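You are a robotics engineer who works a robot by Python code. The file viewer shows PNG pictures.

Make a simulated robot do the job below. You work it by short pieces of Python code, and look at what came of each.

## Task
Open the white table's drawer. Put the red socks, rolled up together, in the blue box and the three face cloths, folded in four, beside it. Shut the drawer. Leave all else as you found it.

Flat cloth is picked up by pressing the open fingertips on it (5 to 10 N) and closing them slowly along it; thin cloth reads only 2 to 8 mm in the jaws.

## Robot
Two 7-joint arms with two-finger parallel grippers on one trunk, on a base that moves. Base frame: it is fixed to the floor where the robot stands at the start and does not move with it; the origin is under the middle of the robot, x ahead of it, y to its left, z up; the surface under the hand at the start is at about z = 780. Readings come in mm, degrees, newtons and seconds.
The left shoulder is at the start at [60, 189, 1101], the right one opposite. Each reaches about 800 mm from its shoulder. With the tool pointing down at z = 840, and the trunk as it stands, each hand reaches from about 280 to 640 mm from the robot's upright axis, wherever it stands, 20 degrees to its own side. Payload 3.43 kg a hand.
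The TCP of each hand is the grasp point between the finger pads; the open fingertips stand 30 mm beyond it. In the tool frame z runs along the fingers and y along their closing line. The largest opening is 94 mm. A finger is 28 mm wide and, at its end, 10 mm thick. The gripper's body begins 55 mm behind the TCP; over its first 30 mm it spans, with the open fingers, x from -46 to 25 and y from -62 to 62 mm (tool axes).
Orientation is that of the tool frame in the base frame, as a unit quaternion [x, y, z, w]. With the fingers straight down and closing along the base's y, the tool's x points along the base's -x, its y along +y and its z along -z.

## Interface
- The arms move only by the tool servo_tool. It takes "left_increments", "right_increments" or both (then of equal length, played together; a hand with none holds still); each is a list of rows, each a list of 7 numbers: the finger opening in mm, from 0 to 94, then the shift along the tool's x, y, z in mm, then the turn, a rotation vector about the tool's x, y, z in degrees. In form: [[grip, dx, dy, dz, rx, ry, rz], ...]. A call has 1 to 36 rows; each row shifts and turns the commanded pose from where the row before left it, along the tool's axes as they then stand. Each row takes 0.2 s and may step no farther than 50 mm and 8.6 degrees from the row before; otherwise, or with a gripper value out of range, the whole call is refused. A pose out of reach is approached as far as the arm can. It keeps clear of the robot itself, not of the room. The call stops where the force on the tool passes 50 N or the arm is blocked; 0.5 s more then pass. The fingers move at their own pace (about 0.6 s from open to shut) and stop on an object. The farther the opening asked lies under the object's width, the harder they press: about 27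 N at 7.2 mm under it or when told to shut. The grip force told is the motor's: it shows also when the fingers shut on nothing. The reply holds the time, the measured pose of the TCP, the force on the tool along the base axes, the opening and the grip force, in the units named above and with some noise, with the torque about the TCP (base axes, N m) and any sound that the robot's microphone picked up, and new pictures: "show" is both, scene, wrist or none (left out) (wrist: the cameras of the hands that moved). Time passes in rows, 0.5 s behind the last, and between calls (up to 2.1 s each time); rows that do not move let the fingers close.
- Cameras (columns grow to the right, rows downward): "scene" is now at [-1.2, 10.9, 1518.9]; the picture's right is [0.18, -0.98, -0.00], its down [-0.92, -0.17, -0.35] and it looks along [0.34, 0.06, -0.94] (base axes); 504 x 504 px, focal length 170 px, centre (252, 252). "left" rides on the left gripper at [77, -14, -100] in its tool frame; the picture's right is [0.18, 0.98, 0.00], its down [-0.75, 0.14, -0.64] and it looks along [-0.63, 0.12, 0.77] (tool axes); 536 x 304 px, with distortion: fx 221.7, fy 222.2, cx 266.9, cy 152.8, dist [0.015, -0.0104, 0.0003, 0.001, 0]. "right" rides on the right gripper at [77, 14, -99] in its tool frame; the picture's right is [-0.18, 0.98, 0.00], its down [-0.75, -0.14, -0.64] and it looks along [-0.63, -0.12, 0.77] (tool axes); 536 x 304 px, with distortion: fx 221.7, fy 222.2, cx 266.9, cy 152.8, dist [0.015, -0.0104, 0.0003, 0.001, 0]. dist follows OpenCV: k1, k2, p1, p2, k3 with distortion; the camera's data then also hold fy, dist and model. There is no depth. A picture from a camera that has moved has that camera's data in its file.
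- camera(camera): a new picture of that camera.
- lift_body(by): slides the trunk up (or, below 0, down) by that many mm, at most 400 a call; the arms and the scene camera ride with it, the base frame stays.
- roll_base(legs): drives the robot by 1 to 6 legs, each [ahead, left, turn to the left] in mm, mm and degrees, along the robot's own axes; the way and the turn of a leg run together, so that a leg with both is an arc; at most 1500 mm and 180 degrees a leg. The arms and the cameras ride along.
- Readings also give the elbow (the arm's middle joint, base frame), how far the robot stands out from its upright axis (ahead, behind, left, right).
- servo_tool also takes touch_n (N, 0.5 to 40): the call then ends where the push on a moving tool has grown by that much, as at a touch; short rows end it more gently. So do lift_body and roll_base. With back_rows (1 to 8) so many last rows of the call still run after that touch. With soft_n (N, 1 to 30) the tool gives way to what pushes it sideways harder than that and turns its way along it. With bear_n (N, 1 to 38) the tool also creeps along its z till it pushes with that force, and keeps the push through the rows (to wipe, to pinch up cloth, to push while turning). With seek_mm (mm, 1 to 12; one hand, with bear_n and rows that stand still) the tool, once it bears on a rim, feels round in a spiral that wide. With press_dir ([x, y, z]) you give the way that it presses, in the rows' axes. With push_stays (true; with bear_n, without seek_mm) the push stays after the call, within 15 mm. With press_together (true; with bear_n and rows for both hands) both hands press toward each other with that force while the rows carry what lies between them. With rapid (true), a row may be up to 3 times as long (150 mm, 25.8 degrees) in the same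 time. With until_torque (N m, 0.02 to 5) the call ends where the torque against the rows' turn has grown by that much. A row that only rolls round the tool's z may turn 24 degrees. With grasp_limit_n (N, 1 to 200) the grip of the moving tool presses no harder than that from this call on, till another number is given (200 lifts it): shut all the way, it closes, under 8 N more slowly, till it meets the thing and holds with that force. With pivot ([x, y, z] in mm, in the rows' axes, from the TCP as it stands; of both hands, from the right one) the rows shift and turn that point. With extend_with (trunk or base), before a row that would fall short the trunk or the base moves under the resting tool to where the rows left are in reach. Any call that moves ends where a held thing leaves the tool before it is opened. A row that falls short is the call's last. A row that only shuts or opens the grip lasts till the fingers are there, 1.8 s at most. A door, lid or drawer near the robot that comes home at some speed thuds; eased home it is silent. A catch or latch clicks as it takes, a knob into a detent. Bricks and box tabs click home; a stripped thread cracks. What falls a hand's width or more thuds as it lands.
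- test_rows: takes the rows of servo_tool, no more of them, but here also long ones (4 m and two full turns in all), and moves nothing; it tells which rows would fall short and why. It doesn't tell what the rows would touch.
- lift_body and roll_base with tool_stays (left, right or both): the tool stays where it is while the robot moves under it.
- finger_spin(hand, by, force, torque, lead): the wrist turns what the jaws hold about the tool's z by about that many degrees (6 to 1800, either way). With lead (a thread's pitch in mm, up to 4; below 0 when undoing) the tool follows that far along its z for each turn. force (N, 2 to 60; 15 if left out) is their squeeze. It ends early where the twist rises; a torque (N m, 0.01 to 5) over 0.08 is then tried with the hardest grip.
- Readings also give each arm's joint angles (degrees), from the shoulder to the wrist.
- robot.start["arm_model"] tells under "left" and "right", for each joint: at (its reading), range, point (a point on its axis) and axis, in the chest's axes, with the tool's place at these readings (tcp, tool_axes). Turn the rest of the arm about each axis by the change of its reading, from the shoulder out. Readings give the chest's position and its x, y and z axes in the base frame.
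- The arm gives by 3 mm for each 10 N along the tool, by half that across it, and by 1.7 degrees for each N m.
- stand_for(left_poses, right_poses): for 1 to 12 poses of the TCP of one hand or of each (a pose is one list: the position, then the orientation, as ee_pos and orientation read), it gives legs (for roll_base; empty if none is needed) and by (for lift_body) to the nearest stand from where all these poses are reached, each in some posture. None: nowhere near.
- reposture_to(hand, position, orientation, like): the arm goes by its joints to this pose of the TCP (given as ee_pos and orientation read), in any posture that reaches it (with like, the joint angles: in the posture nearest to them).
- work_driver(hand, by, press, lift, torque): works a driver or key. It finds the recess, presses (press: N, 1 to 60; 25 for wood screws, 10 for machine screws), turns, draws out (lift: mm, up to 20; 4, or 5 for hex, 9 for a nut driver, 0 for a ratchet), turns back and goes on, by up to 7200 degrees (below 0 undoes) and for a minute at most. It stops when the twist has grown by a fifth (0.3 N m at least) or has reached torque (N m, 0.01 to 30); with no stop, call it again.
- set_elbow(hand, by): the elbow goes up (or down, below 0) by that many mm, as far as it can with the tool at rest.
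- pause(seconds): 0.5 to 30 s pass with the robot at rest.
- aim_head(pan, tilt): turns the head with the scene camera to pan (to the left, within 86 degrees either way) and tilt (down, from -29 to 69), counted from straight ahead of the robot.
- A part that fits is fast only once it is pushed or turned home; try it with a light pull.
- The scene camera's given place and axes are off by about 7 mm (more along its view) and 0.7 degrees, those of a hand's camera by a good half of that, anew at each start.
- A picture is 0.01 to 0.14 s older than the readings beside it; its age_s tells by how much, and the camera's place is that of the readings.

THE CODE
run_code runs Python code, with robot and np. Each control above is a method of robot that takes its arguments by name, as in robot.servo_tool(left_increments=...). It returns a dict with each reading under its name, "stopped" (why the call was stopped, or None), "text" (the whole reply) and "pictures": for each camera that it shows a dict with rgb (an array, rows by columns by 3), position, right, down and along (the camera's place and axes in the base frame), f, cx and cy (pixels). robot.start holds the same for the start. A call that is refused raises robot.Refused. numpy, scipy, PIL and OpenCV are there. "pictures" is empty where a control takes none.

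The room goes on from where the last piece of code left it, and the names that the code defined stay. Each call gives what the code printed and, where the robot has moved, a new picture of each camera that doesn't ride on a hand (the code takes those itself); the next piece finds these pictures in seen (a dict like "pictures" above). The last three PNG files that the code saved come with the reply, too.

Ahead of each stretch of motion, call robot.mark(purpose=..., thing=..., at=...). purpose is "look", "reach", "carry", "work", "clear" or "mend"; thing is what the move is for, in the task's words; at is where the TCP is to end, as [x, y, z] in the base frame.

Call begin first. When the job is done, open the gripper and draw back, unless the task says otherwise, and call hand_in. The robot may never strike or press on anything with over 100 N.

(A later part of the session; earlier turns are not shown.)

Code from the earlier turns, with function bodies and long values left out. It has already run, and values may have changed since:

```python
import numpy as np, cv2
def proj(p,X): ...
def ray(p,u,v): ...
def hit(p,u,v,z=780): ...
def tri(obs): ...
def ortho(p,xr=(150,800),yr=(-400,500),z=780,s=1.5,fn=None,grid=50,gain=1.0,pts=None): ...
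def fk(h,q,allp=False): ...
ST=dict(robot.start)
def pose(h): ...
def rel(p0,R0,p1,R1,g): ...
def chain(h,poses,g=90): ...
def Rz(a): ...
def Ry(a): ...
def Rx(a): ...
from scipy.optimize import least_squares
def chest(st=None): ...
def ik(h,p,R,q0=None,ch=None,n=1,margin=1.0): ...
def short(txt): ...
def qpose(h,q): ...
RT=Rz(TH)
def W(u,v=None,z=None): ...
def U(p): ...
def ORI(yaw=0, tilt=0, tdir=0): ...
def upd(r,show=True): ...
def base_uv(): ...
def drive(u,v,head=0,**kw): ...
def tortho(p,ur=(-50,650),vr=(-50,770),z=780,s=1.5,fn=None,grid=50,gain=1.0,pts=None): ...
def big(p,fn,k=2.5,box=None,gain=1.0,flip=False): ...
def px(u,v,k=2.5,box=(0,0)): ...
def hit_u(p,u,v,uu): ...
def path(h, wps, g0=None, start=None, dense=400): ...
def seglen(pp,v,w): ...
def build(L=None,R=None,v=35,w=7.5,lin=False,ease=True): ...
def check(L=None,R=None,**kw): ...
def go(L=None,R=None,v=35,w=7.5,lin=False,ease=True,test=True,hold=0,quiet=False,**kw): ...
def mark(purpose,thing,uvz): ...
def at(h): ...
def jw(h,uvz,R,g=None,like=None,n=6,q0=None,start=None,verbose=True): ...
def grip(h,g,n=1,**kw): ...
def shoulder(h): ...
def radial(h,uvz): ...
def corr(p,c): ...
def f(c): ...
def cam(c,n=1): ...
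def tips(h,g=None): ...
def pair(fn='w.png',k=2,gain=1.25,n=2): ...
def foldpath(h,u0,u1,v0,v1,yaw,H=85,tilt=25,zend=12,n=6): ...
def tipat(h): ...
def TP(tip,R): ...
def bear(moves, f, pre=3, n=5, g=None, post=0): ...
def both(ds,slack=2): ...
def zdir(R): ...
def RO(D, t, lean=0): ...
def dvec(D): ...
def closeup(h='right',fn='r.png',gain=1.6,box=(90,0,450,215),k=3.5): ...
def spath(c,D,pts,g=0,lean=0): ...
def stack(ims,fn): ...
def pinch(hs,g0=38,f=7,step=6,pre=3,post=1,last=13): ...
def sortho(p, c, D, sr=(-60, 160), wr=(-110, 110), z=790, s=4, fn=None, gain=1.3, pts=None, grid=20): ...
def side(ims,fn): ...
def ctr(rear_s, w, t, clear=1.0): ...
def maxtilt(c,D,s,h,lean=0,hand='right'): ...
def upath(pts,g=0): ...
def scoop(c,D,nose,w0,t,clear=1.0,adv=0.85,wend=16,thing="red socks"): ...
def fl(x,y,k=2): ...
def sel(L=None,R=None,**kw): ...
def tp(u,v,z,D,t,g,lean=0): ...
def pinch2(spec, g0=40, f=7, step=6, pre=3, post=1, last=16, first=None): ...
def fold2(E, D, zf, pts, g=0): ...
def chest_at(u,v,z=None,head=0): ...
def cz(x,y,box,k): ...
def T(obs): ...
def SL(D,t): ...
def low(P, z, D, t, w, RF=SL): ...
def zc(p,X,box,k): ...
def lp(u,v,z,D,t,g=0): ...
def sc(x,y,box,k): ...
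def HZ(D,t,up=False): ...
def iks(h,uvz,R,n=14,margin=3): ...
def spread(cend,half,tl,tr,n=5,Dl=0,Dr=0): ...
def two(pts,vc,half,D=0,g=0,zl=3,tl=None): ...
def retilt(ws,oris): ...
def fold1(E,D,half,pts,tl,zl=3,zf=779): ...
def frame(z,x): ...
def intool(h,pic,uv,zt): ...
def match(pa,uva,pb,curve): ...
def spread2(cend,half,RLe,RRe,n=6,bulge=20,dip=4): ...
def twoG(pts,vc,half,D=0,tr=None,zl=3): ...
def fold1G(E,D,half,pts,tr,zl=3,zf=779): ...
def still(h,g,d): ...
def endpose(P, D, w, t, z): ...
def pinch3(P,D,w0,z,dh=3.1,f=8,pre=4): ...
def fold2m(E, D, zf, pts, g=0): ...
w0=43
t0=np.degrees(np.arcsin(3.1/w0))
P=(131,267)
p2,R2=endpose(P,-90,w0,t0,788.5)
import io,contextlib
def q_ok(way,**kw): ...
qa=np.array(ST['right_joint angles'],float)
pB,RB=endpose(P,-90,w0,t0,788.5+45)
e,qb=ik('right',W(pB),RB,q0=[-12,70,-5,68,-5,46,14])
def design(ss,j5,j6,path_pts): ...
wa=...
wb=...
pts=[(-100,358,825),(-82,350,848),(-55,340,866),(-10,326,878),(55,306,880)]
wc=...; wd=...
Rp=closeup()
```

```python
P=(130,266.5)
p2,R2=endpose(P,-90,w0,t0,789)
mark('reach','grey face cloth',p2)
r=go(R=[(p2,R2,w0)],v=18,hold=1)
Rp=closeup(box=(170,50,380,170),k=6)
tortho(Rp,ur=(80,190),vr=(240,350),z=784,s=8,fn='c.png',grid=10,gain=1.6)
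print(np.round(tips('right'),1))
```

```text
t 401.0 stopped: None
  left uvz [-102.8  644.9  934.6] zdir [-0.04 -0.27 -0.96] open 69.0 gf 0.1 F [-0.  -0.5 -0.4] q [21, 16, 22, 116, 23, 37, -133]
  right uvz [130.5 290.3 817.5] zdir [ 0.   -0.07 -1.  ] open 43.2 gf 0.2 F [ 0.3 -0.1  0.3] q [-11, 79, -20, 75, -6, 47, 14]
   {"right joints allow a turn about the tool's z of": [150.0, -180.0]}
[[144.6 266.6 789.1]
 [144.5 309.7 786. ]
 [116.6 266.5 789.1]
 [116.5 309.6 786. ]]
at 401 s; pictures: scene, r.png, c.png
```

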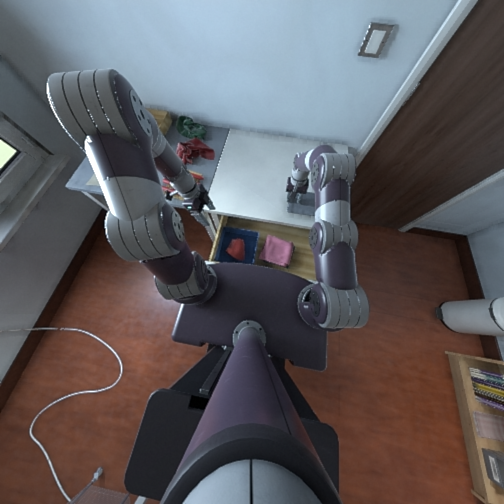

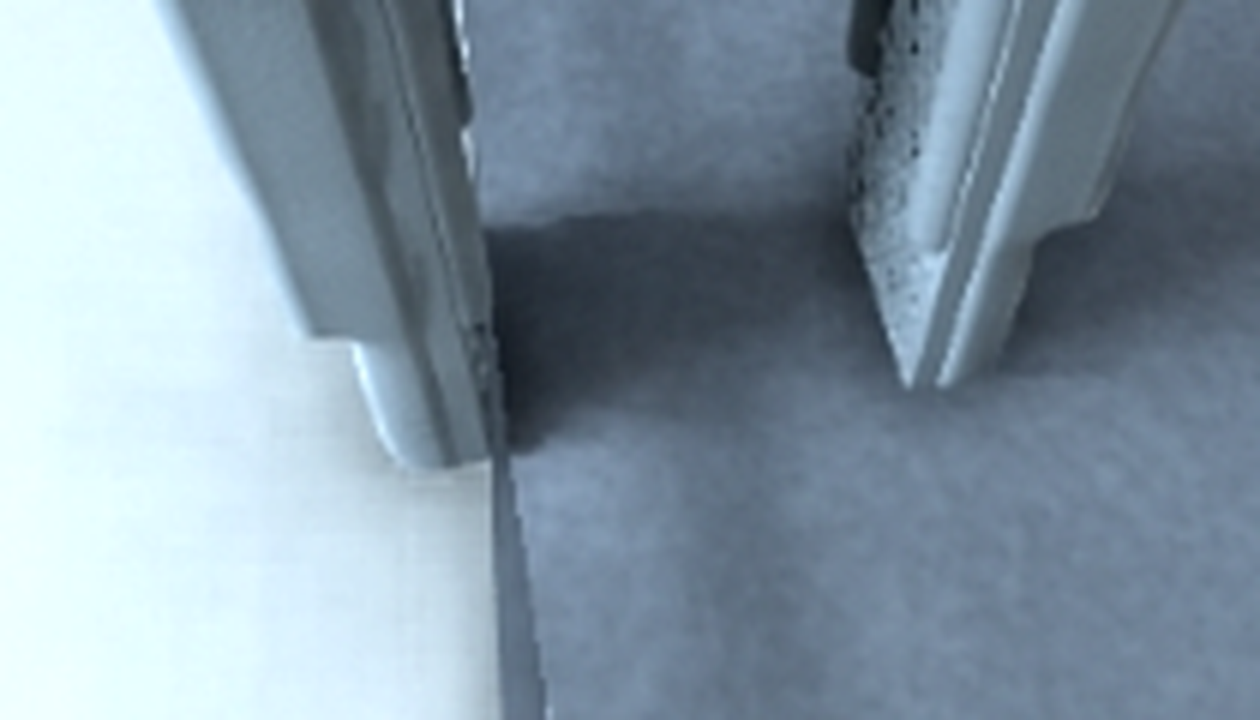

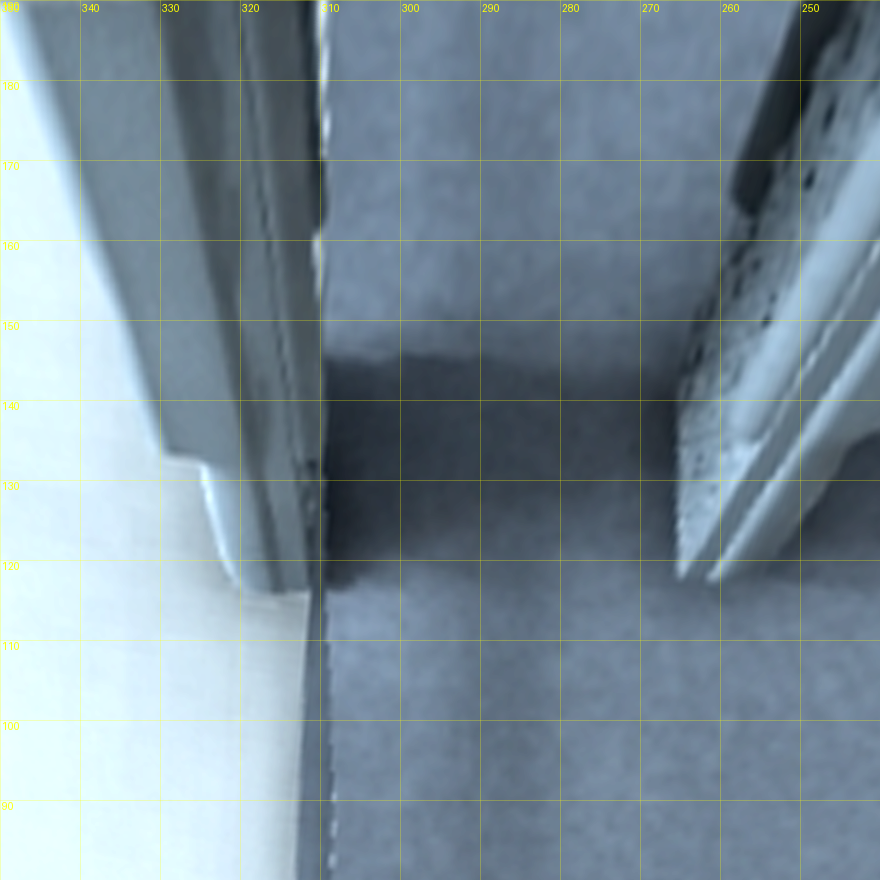

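```python
mark('work','grey face cloth',endpose(P,-90,11,11,786)[0])
r=pinch3(P,-90,w0,789)
Rp=closeup(box=(150,30,400,200),k=5)
```

```text
t 403.9 stopped: None
  left uvz [-103.1  645.3  934.6] zdir [-0.04 -0.27 -0.96] open 69.0 gf 0.1 F [-0.  -0.3 -0.2] q [21, 16, 22, 116, 23, 37, -133]
  right uvz [131.7 278.1 811.8] zdir [ 0.   -0.19 -0.98] open 9.9 gf 26.5 F [0.2 2.1 6.1] q [-12, 80, -20, 73, -14, 49, 21]
   {"right joints allow a turn about the tool's z of": [150.0, -190.0]}
at 404 s; pictures: scene, r.png
```

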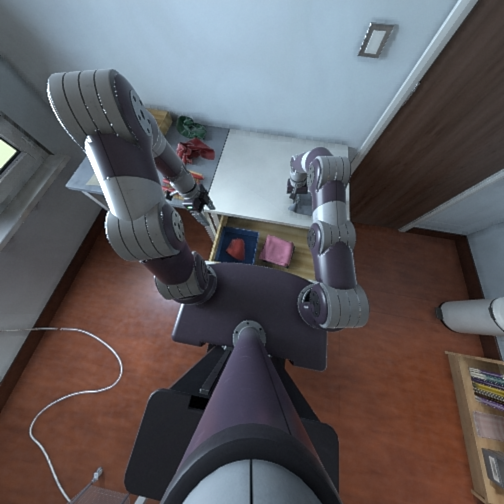

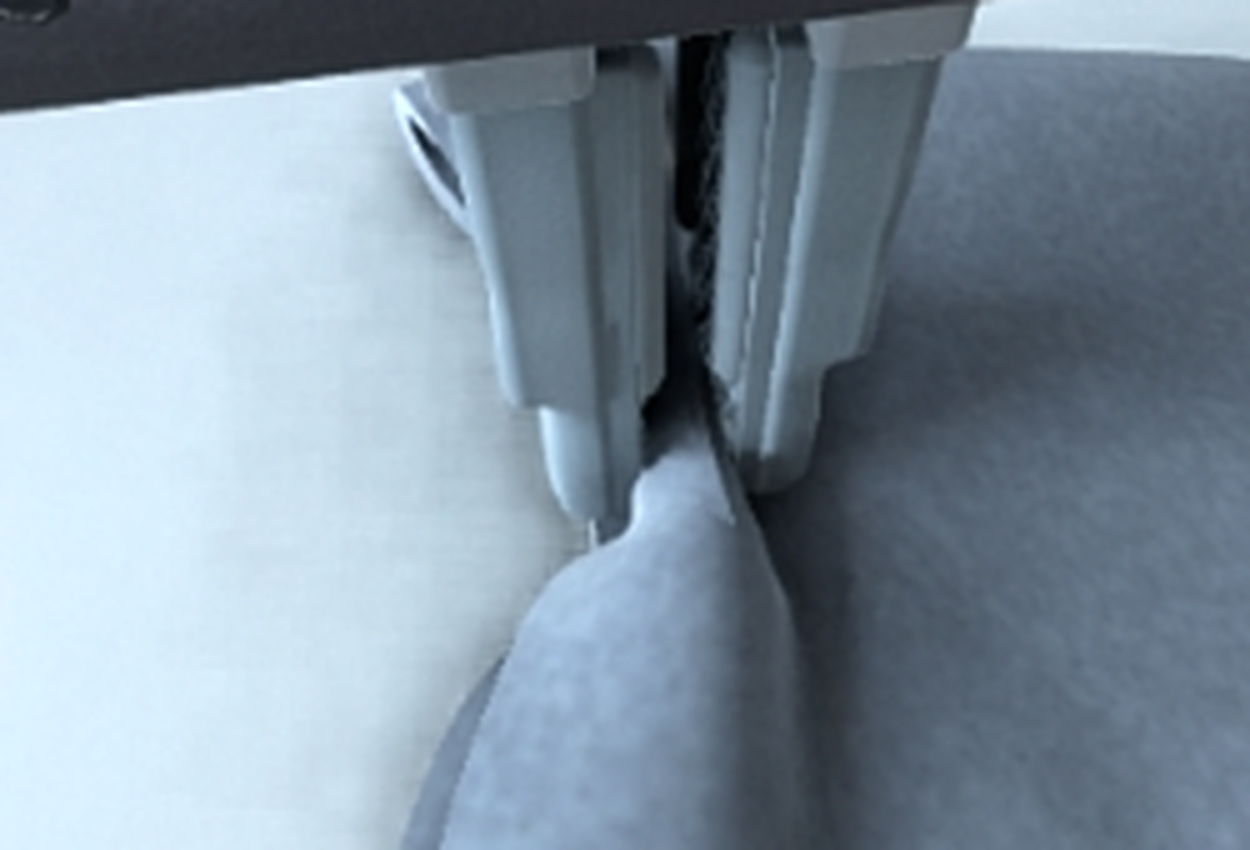

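```python
way1=[tp(130,262,805,-90,9,0),tp(128,240,850,-90,6,0,)]
way2=[tp(120,198,912,-90,3,0,-5),tp(70,158,962,-90,0,0,-6),tp(-15,155,1002,-90,0,0,-3),tp(-95,205,1015,-90,0,0),tp(-122,242,985,-90,0,0)]
print(np.round((RT.inv()*way2[0][1]).apply([0,0,1]),2))
sel(R=way1+way2,v=28)
mark('carry','grey face cloth',way2[-1][0])
r=go(R=way1,v=20)
Lp,Rp=pair()
```

```text
[ 0.09 -0.05 -0.99]
19 rows: every row is in reach
t 405.2 stopped: None
  left uvz [-102.9  644.8  934.7] zdir [-0.04 -0.27 -0.96] open 69.0 gf 0.0 F [ 0.1 -0.2 -0.5] q [21, 16, 22, 116, 23, 37, -133]
  right uvz [127.  242.  877.4] zdir [-0.   -0.11 -0.99] open 9.9 gf 26.6 F [ 0.1 -0.2 -0.2] q [-6, 70, -20, 81, -8, 50, 12]
   {"right joints allow a turn about the tool's z of": [160.0, -180.0]}
at 405 s; pictures: scene, w.png
```

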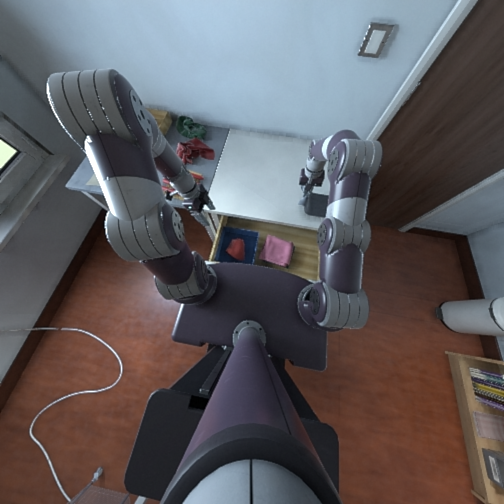

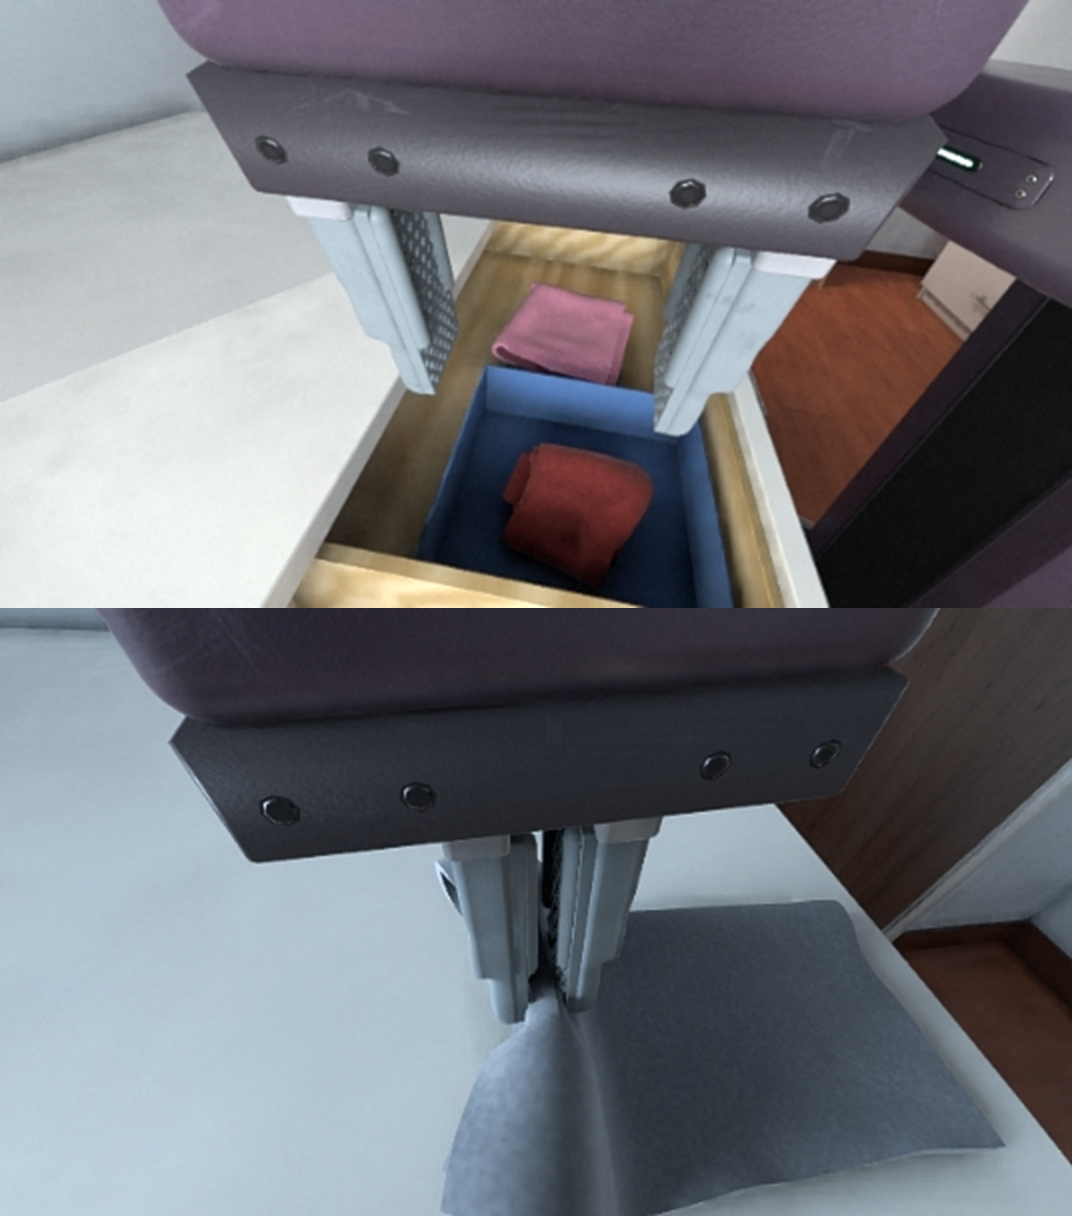

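```python
Lp=cam('left',5);S=cam('scene',5)
bl=(205,95,305,175); bs2=(245,222,310,280)
a=big(Lp,'a.png',k=9,box=bl,gain=1.3,flip=True)
b=big(S,'b.png',k=14,box=bs2,gain=1.3)
print(U(Lp['position']),U(S['position']))
```

```text
[-111.82772766  747.99013986 1009.9       ] [-452.96209036  400.34304019 1516.80175561]
at 405 s; pictures: a.png, b.png
```

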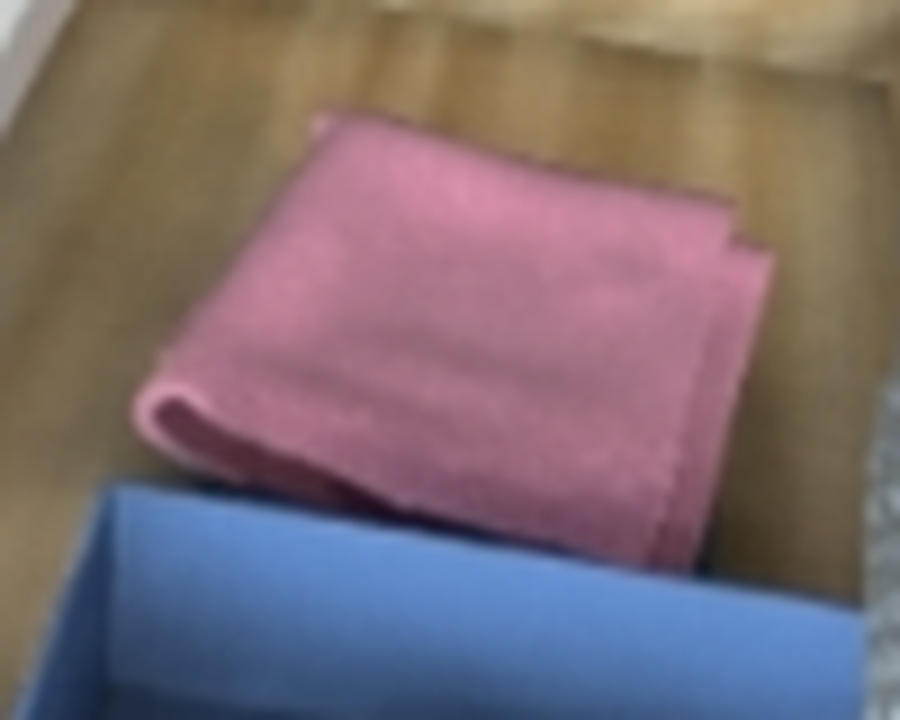

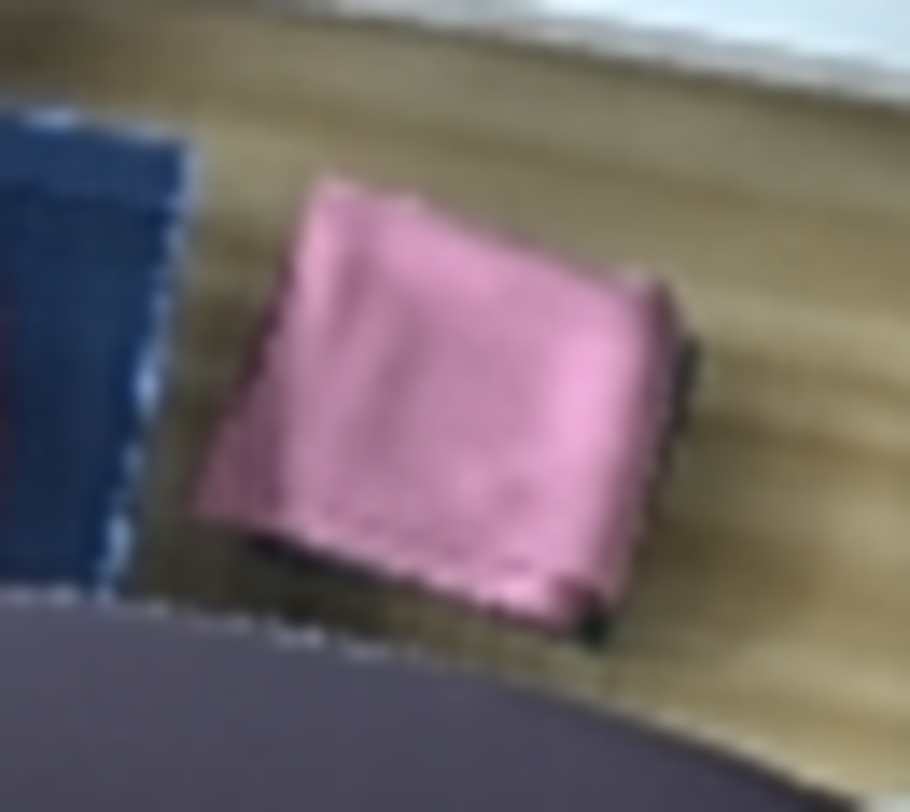

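```python
for nm,l,s in (('far-left',(165,385),(328,182)),('far-right',(335,112),(655,285)),('near-right top',(735,208),(615,580)),('near-right 2',(772,255),(555,622))):
    print(nm,T([(Lp,*cz(*l,bl,9)),(S,*sc(*s,bs2,14))]))
for z in (660,675,690):
    print(z,[np.round(U(hit(S,*sc(*s,bs2,14),z))[:2]).tolist() for s in ((200,512),(328,182),(655,285),(555,622),(595,640),(695,340))])
```

```text
far-left (array([-40. , 383.7, 694.9]), [[0.8, 0.6], [-0.2, 0.4]])
far-right (array([-61.8, 257.1, 699.1]), [[0.7, 0.6], [-0.2, 0.4]])
near-right top (array([-178.5,  259.3,  690.6]), [[1.4, 1.1], [-0.5, 0.8]])
near-right 2 (array([-192.8,  276.5,  685.9]), [[0.2, 0.2], [-0.1, 0.1]])
660 [[-166.0, 409.0], [-20.0, 382.0], [-40.0, 250.0], [-184.0, 272.0], [-188.0, 257.0], [-61.0, 232.0]]
675 [[-171.0, 409.0], [-27.0, 383.0], [-48.0, 252.0], [-189.0, 275.0], [-193.0, 259.0], [-68.0, 235.0]]
690 [[-176.0, 409.0], [-35.0, 383.0], [-55.0, 255.0], [-193.0, 277.0], [-197.0, 262.0], [-75.0, 238.0]]
at 405 s; pictures: none, as the robot has not moved
```

```python
way2=[tp(120,198,912,-90,3,0,-5),tp(70,160,962,-90,0,0,-6),tp(-15,158,1002,-90,0,0,-3),tp(-92,205,1012,-90,0,0),tp(-120,245,985,-90,0,0),tp(-122,252,960,-90,0,0)]
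mark('carry','grey face cloth',way2[-1][0])
r=go(R=way2,v=26,hold=1)
Lp,Rp=pair(); S=cam('scene',3); big(S,'b.png',k=8,box=(210,170,340,280),gain=1.3)
```

```text
t 409.3 stopped: None
  left uvz [-102.4  644.7  934.5] zdir [-0.04 -0.27 -0.96] open 69.0 gf 0.0 F [ 0.3 -0.4 -0.4] q [21, 16, 22, 116, 23, 37, -133]
  right uvz [-122.1  253.   989.3] zdir [-0.  0. -1.] open 9.9 gf 26.2 F [ 0.2 -0.2 -0.1] q [-10, 18, -12, 142, 0, 32, 10]
   {"right joints allow a turn about the tool's z of": [160.0, -180.0]}
at 412 s; pictures: scene, w.png, b.png
```

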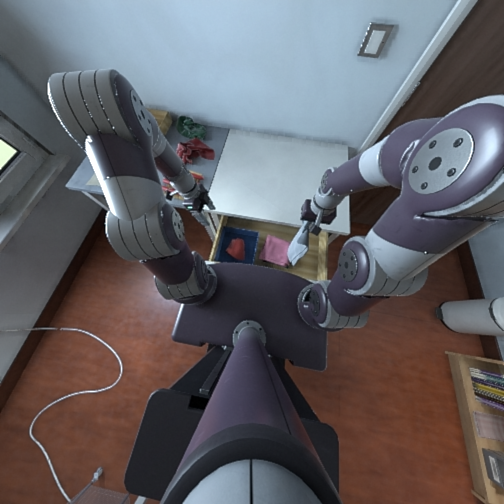

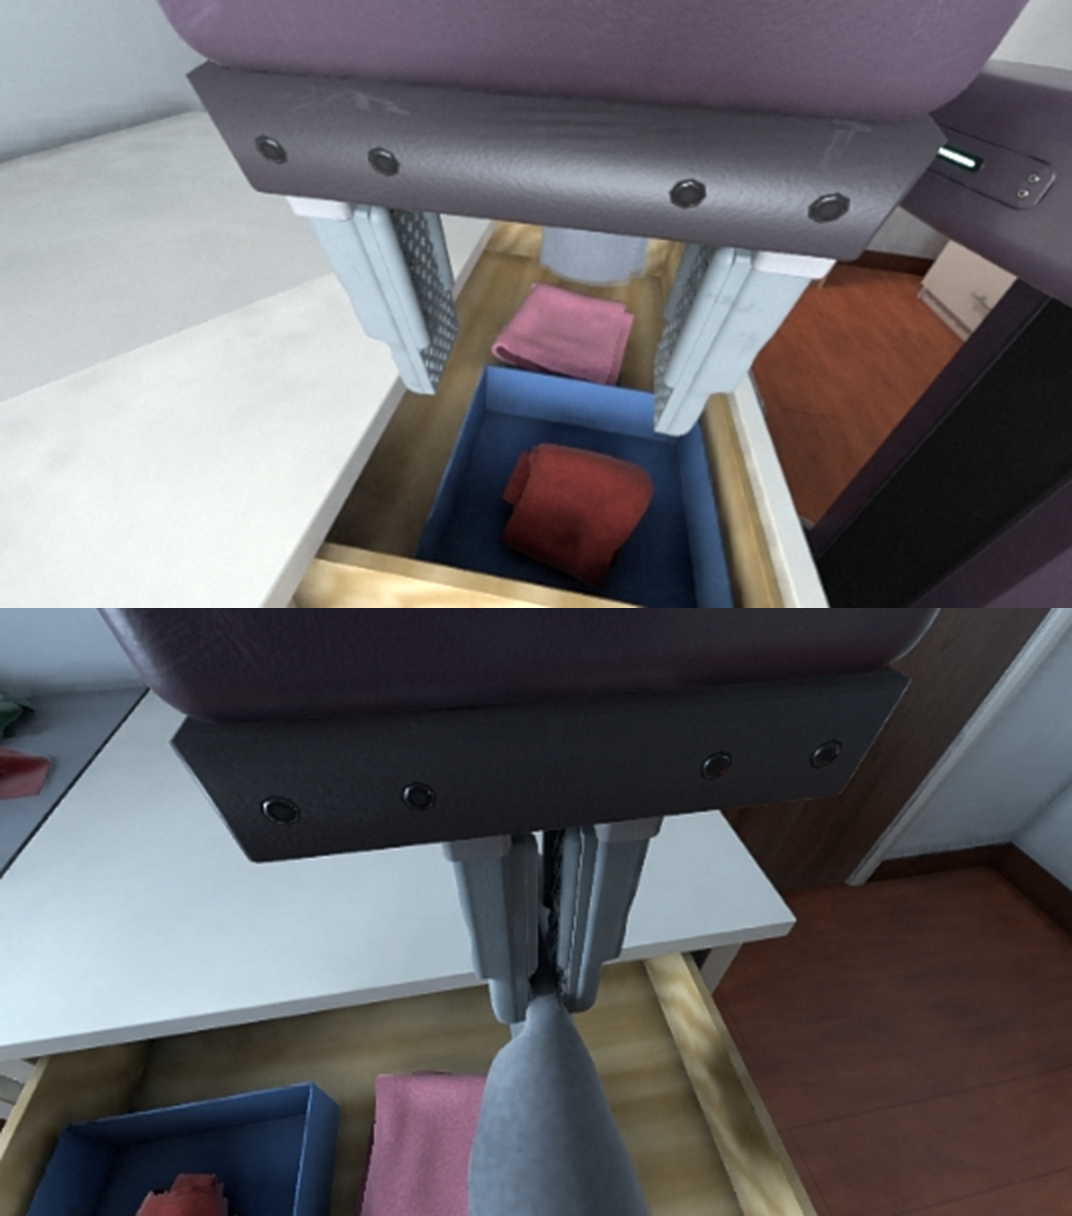

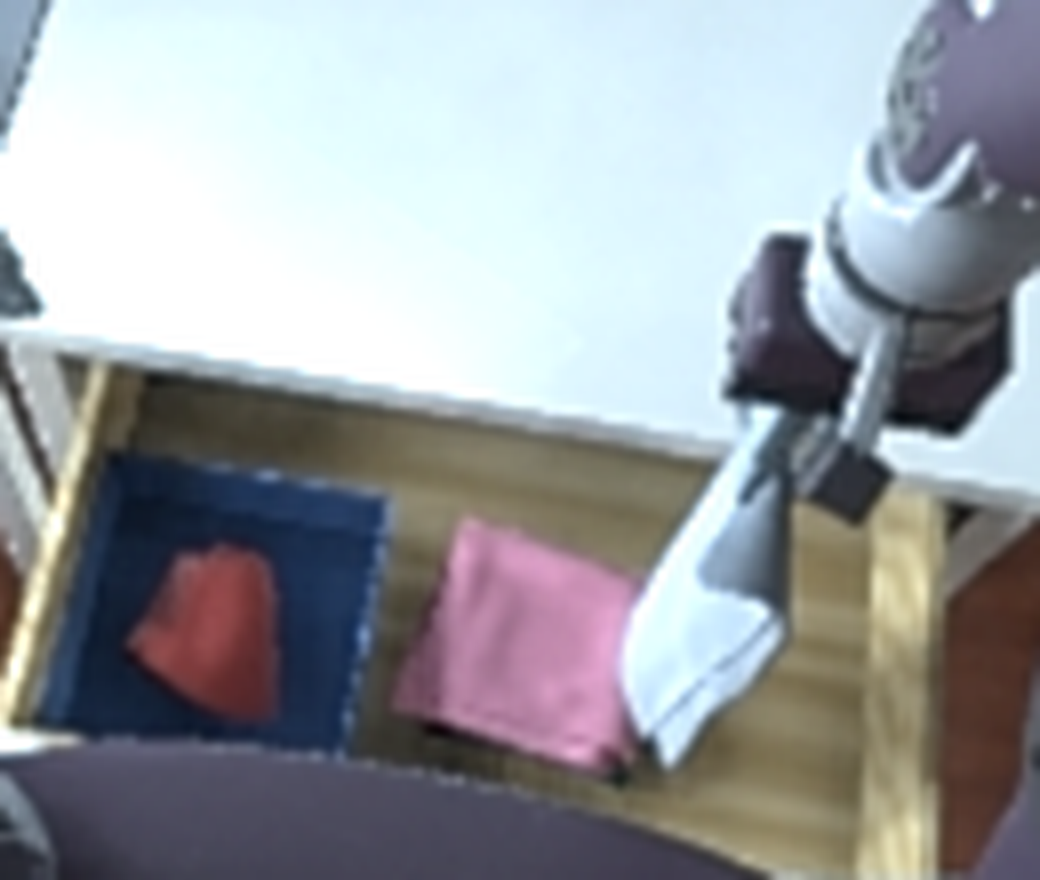

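```python
Lp=cam('left',5);S=cam('scene',5)
bl=(195,130,295,200); bs2=(265,212,325,275)
a=big(Lp,'a.png',k=10,box=bl,gain=1.2,flip=True)
b=big(S,'b.png',k=14,box=bs2,gain=0.95)
```

```text
at 412 s; pictures: a.png, b.png
```

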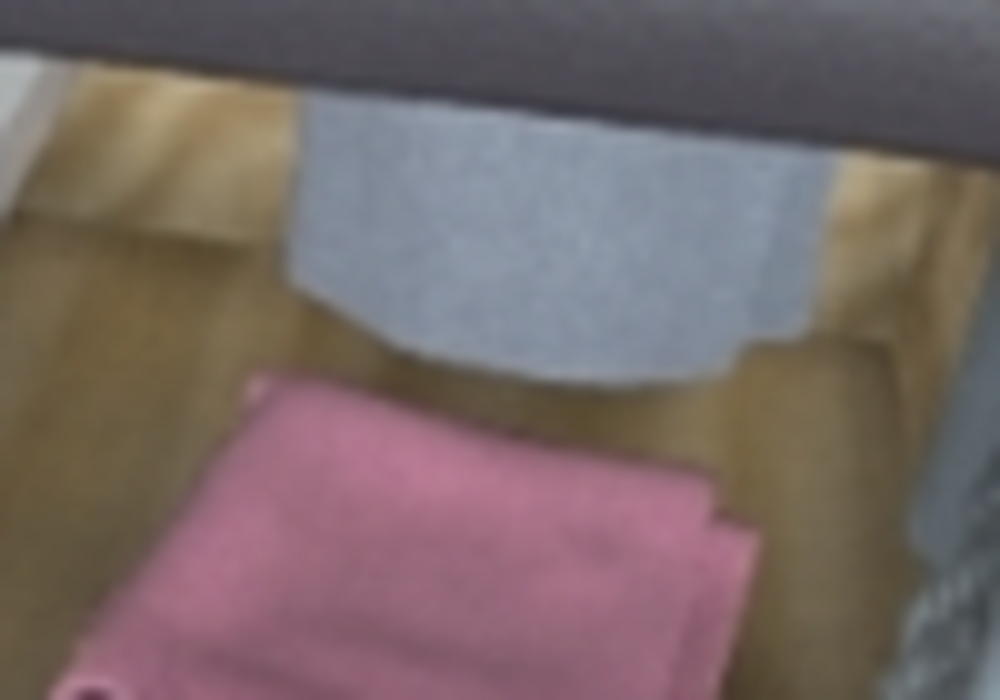

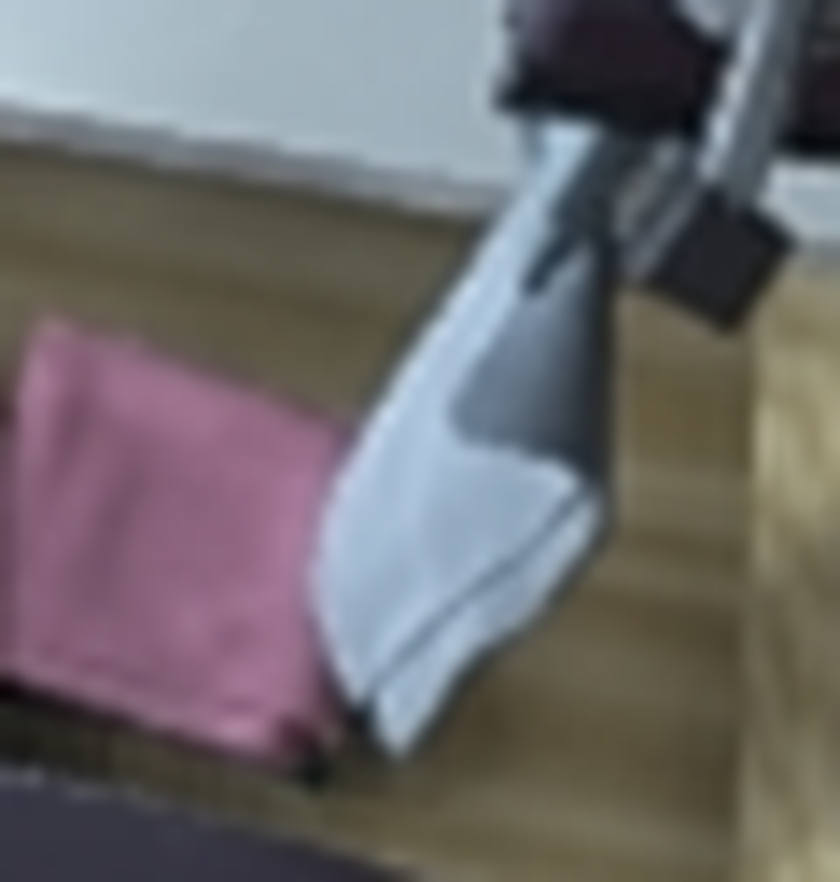

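```python
for nm,l,s in (('near outer',(808,335),(398,758)),('near inner',(735,372),(358,708))):
    print(nm,T([(Lp,*cz(*l,bl,10)),(S,*sc(*s,bs2,14))]))
for z in (715,722,730):
    print(z,[np.round(U(hit(Lp,*cz(*s,bl,10),z))[:2]).tolist() for s in ((290,280),(400,350),(560,385),(735,372),(808,335))],[np.round(U(hit(S,*sc(*s,bs2,14),z))[:2]).tolist() for s in ((312,580),(345,470))])
```

```text
near outer (array([-197.6,  241.1,  725.3]), [[0.5, 0.4], [-0.2, 0.3]])
near inner (array([-179.9,  255.3,  719.5]), [[0.5, 0.3], [-0.1, 0.3]])
715 [[-64.0, 237.0], [-96.0, 264.0], [-138.0, 269.0], [-182.0, 249.0], [-202.0, 224.0]] [[-132.0, 275.0], [-87.0, 268.0]]
722 [[-65.0, 249.0], [-97.0, 275.0], [-137.0, 280.0], [-180.0, 261.0], [-200.0, 237.0]] [[-135.0, 276.0], [-91.0, 269.0]]
730 [[-66.0, 263.0], [-97.0, 288.0], [-136.0, 293.0], [-179.0, 275.0], [-197.0, 251.0]] [[-138.0, 277.0], [-94.0, 270.0]]
at 412 s; pictures: none, as the robot has not moved
```

```python
D=-96
lay=[tp(-118,263,942,-94,0,0),tp(-116,278,929,-96,4,0),tp(-113,313,902,-96,5,0),tp(-108,360,865,-96,4,0),tp(-104,402,830,-96,2,0)]
E=(-126,258);ZF=693
fo=fold2(E,D,ZF,[(138,106,-2),(102,86,-12),(66,55,-21),(49,30,-25),(39,20,-25)])
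sel(R=lay+fo,v=22)
mark('carry','grey face cloth',lay[-1][0])
r=go(R=lay,v=16,hold=1)
Lp,Rp=pair(); S=cam('scene',3); big(S,'b.png',k=8,box=(210,170,340,280),gain=1.2)
```

```text
19 rows: every row is in reach
t 415.8 stopped: None
  left uvz [-102.9  645.2  934.5] zdir [-0.04 -0.27 -0.96] open 69.0 gf 0.1 F [ 0.  -0.2 -0.2] q [21, 16, 22, 116, 23, 37, -133]
  right uvz [-103.4  403.5  860.1] zdir [-0.   -0.03 -1.  ] open 9.9 gf 26.6 F [ 0.5 -0.1  0.1] q [-35, 45, -5, 123, -4, 18, 46]
   {"right joints allow a turn about the tool's z of": [120.0, -220.0]}
at 416 s; pictures: scene, w.png, b.png
```

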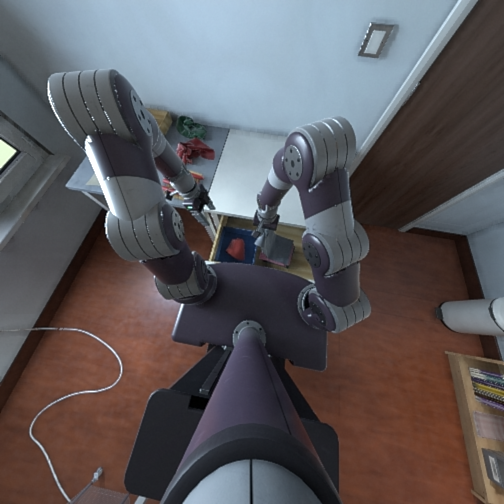

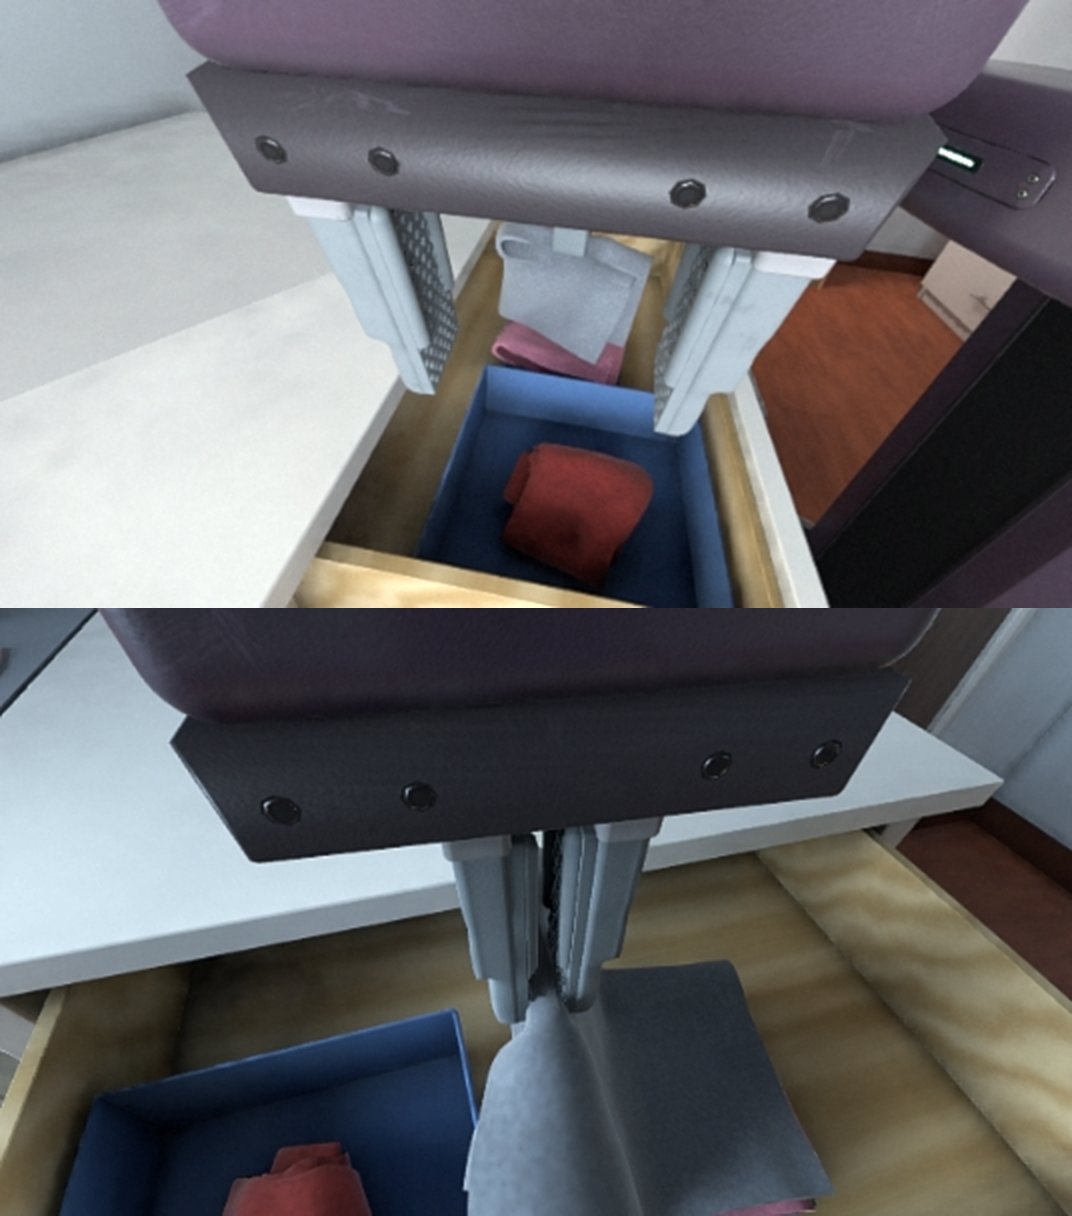

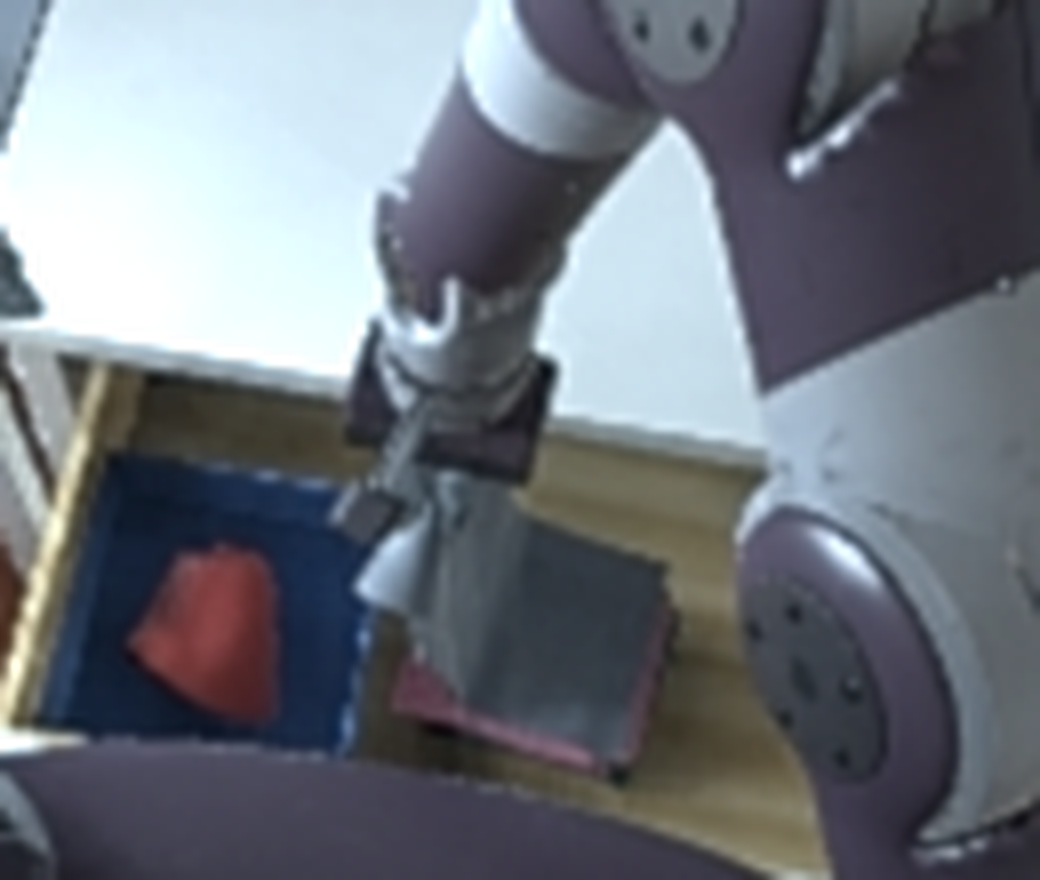

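```python
Rp=cam('right',5);Lp=cam('left',5);S=cam('scene',5)
bs=(210,170,340,280)
for nm,rr,s in (('far',(731,962-608),(665,565)),('near',(833,1192-608),(618,765))):
    print(nm,T([(Rp,*fl(*rr)),(S,*sc(*s,bs,8))]),[np.round(U(hit(Rp,*fl(*rr),z))[:2]).tolist() for z in (695,700,705,710)])
tortho(Rp,ur=(-230,0),vr=(200,460),z=702,s=3.6,fn='c.png',grid=20,gain=1.8)
big(Lp,'a.png',k=8,box=(195,100,305,200),gain=1.2,flip=True)
```

```text
far (array([-60.2, 254.5, 718.7]), [[0.5, 1.4], [-0.1, 0.4]]) [[-51.0, 238.0], [-53.0, 241.0], [-56.0, 245.0], [-58.0, 249.0]]
near (array([-188.9,  265.4,  694.8]), [[0.0, 0.1], [-0.0, 0.0]]) [[-189.0, 266.0], [-189.0, 269.0], [-189.0, 272.0], [-188.0, 275.0]]
at 416 s; pictures: c.png, a.png
```

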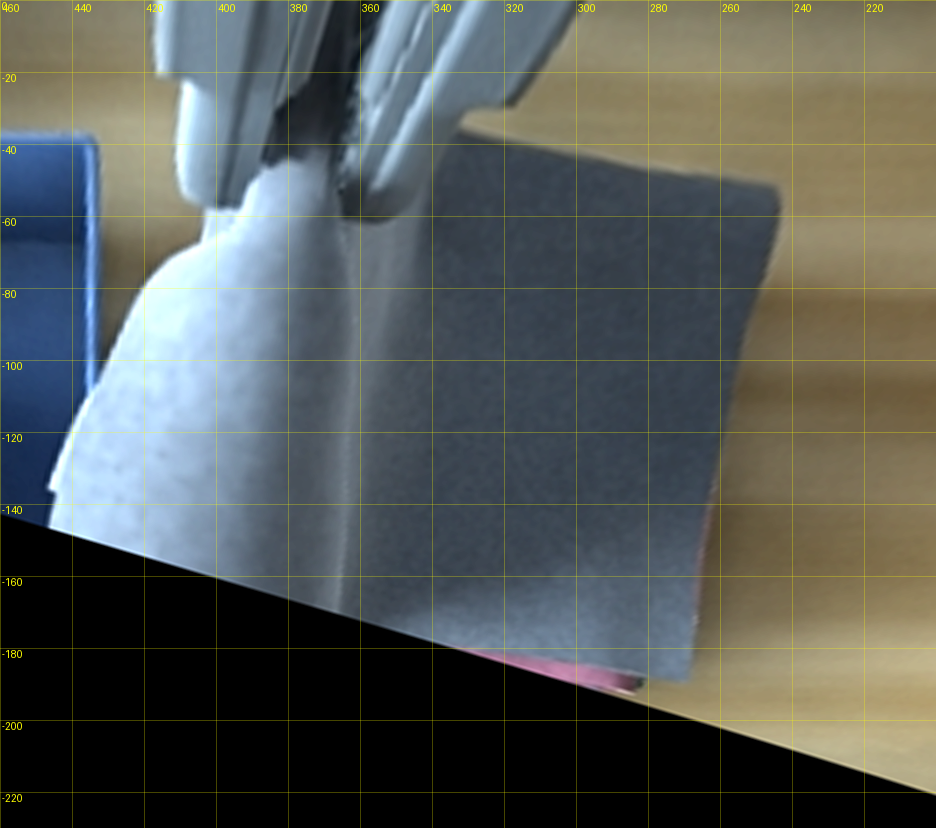

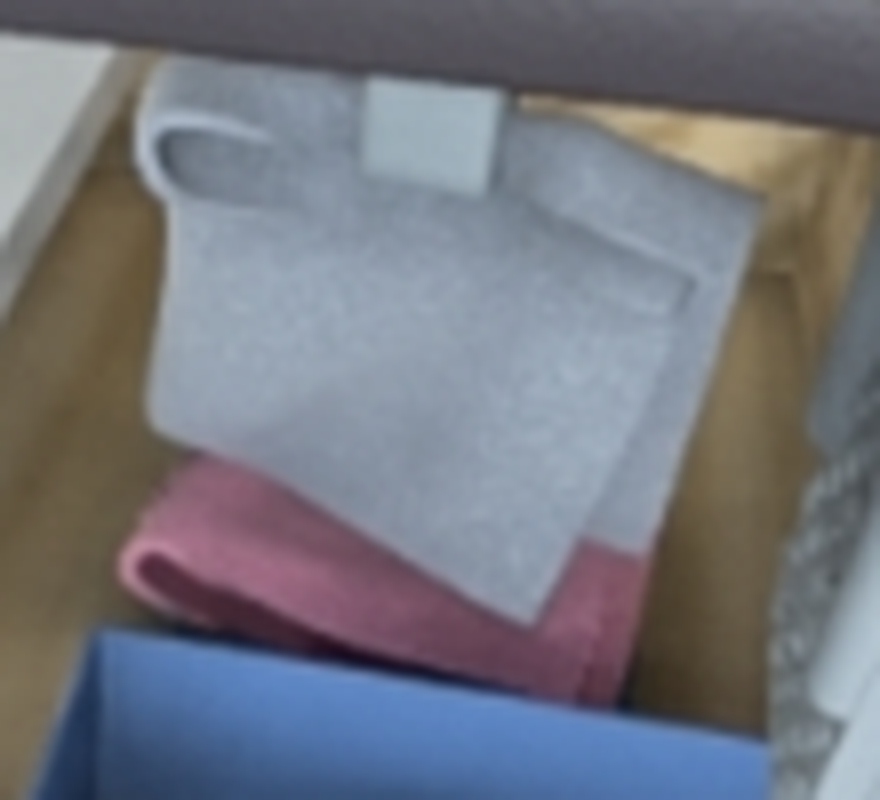

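```python
E=(-123,259);D=-97;ZF=697
fo=fold2(E,D,ZF,[(134,108,-3),(102,87,-12),(68,57,-21),(51,33,-25),(42,22,-25)])
sel(R=fo,v=14,w=5)
mark('work','grey face cloth',fo[-1][0])
r=go(R=fo,v=14,w=5,hold=1)
print(tipat('right'))
Lp,Rp=pair(); S=cam('scene',3); big(S,'b.png',k=8,box=(210,170,340,280),gain=1.2)
```

```text
13 rows: every row is in reach
t 419.1 stopped: None
  left uvz [-102.8  644.7  934.6] zdir [-0.04 -0.27 -0.96] open 69.0 gf 0.0 F [ 0.2 -0.4 -0.4] q [21, 20, 14, 121, 24, 36, -133]
  right uvz [-119.6  287.8  745.6] zdir [ 0.05  0.42 -0.91] open 9.9 gf 26.4 F [ 0.5 -0.   0.4] q [1, 14, 84, 74, 80, 25, -72]
   {"right joints allow a turn about the tool's z of": [290.0, -110.0]}
[-118.04496586  300.2897032   718.37851355]
at 419 s; pictures: scene, w.png, b.png
```

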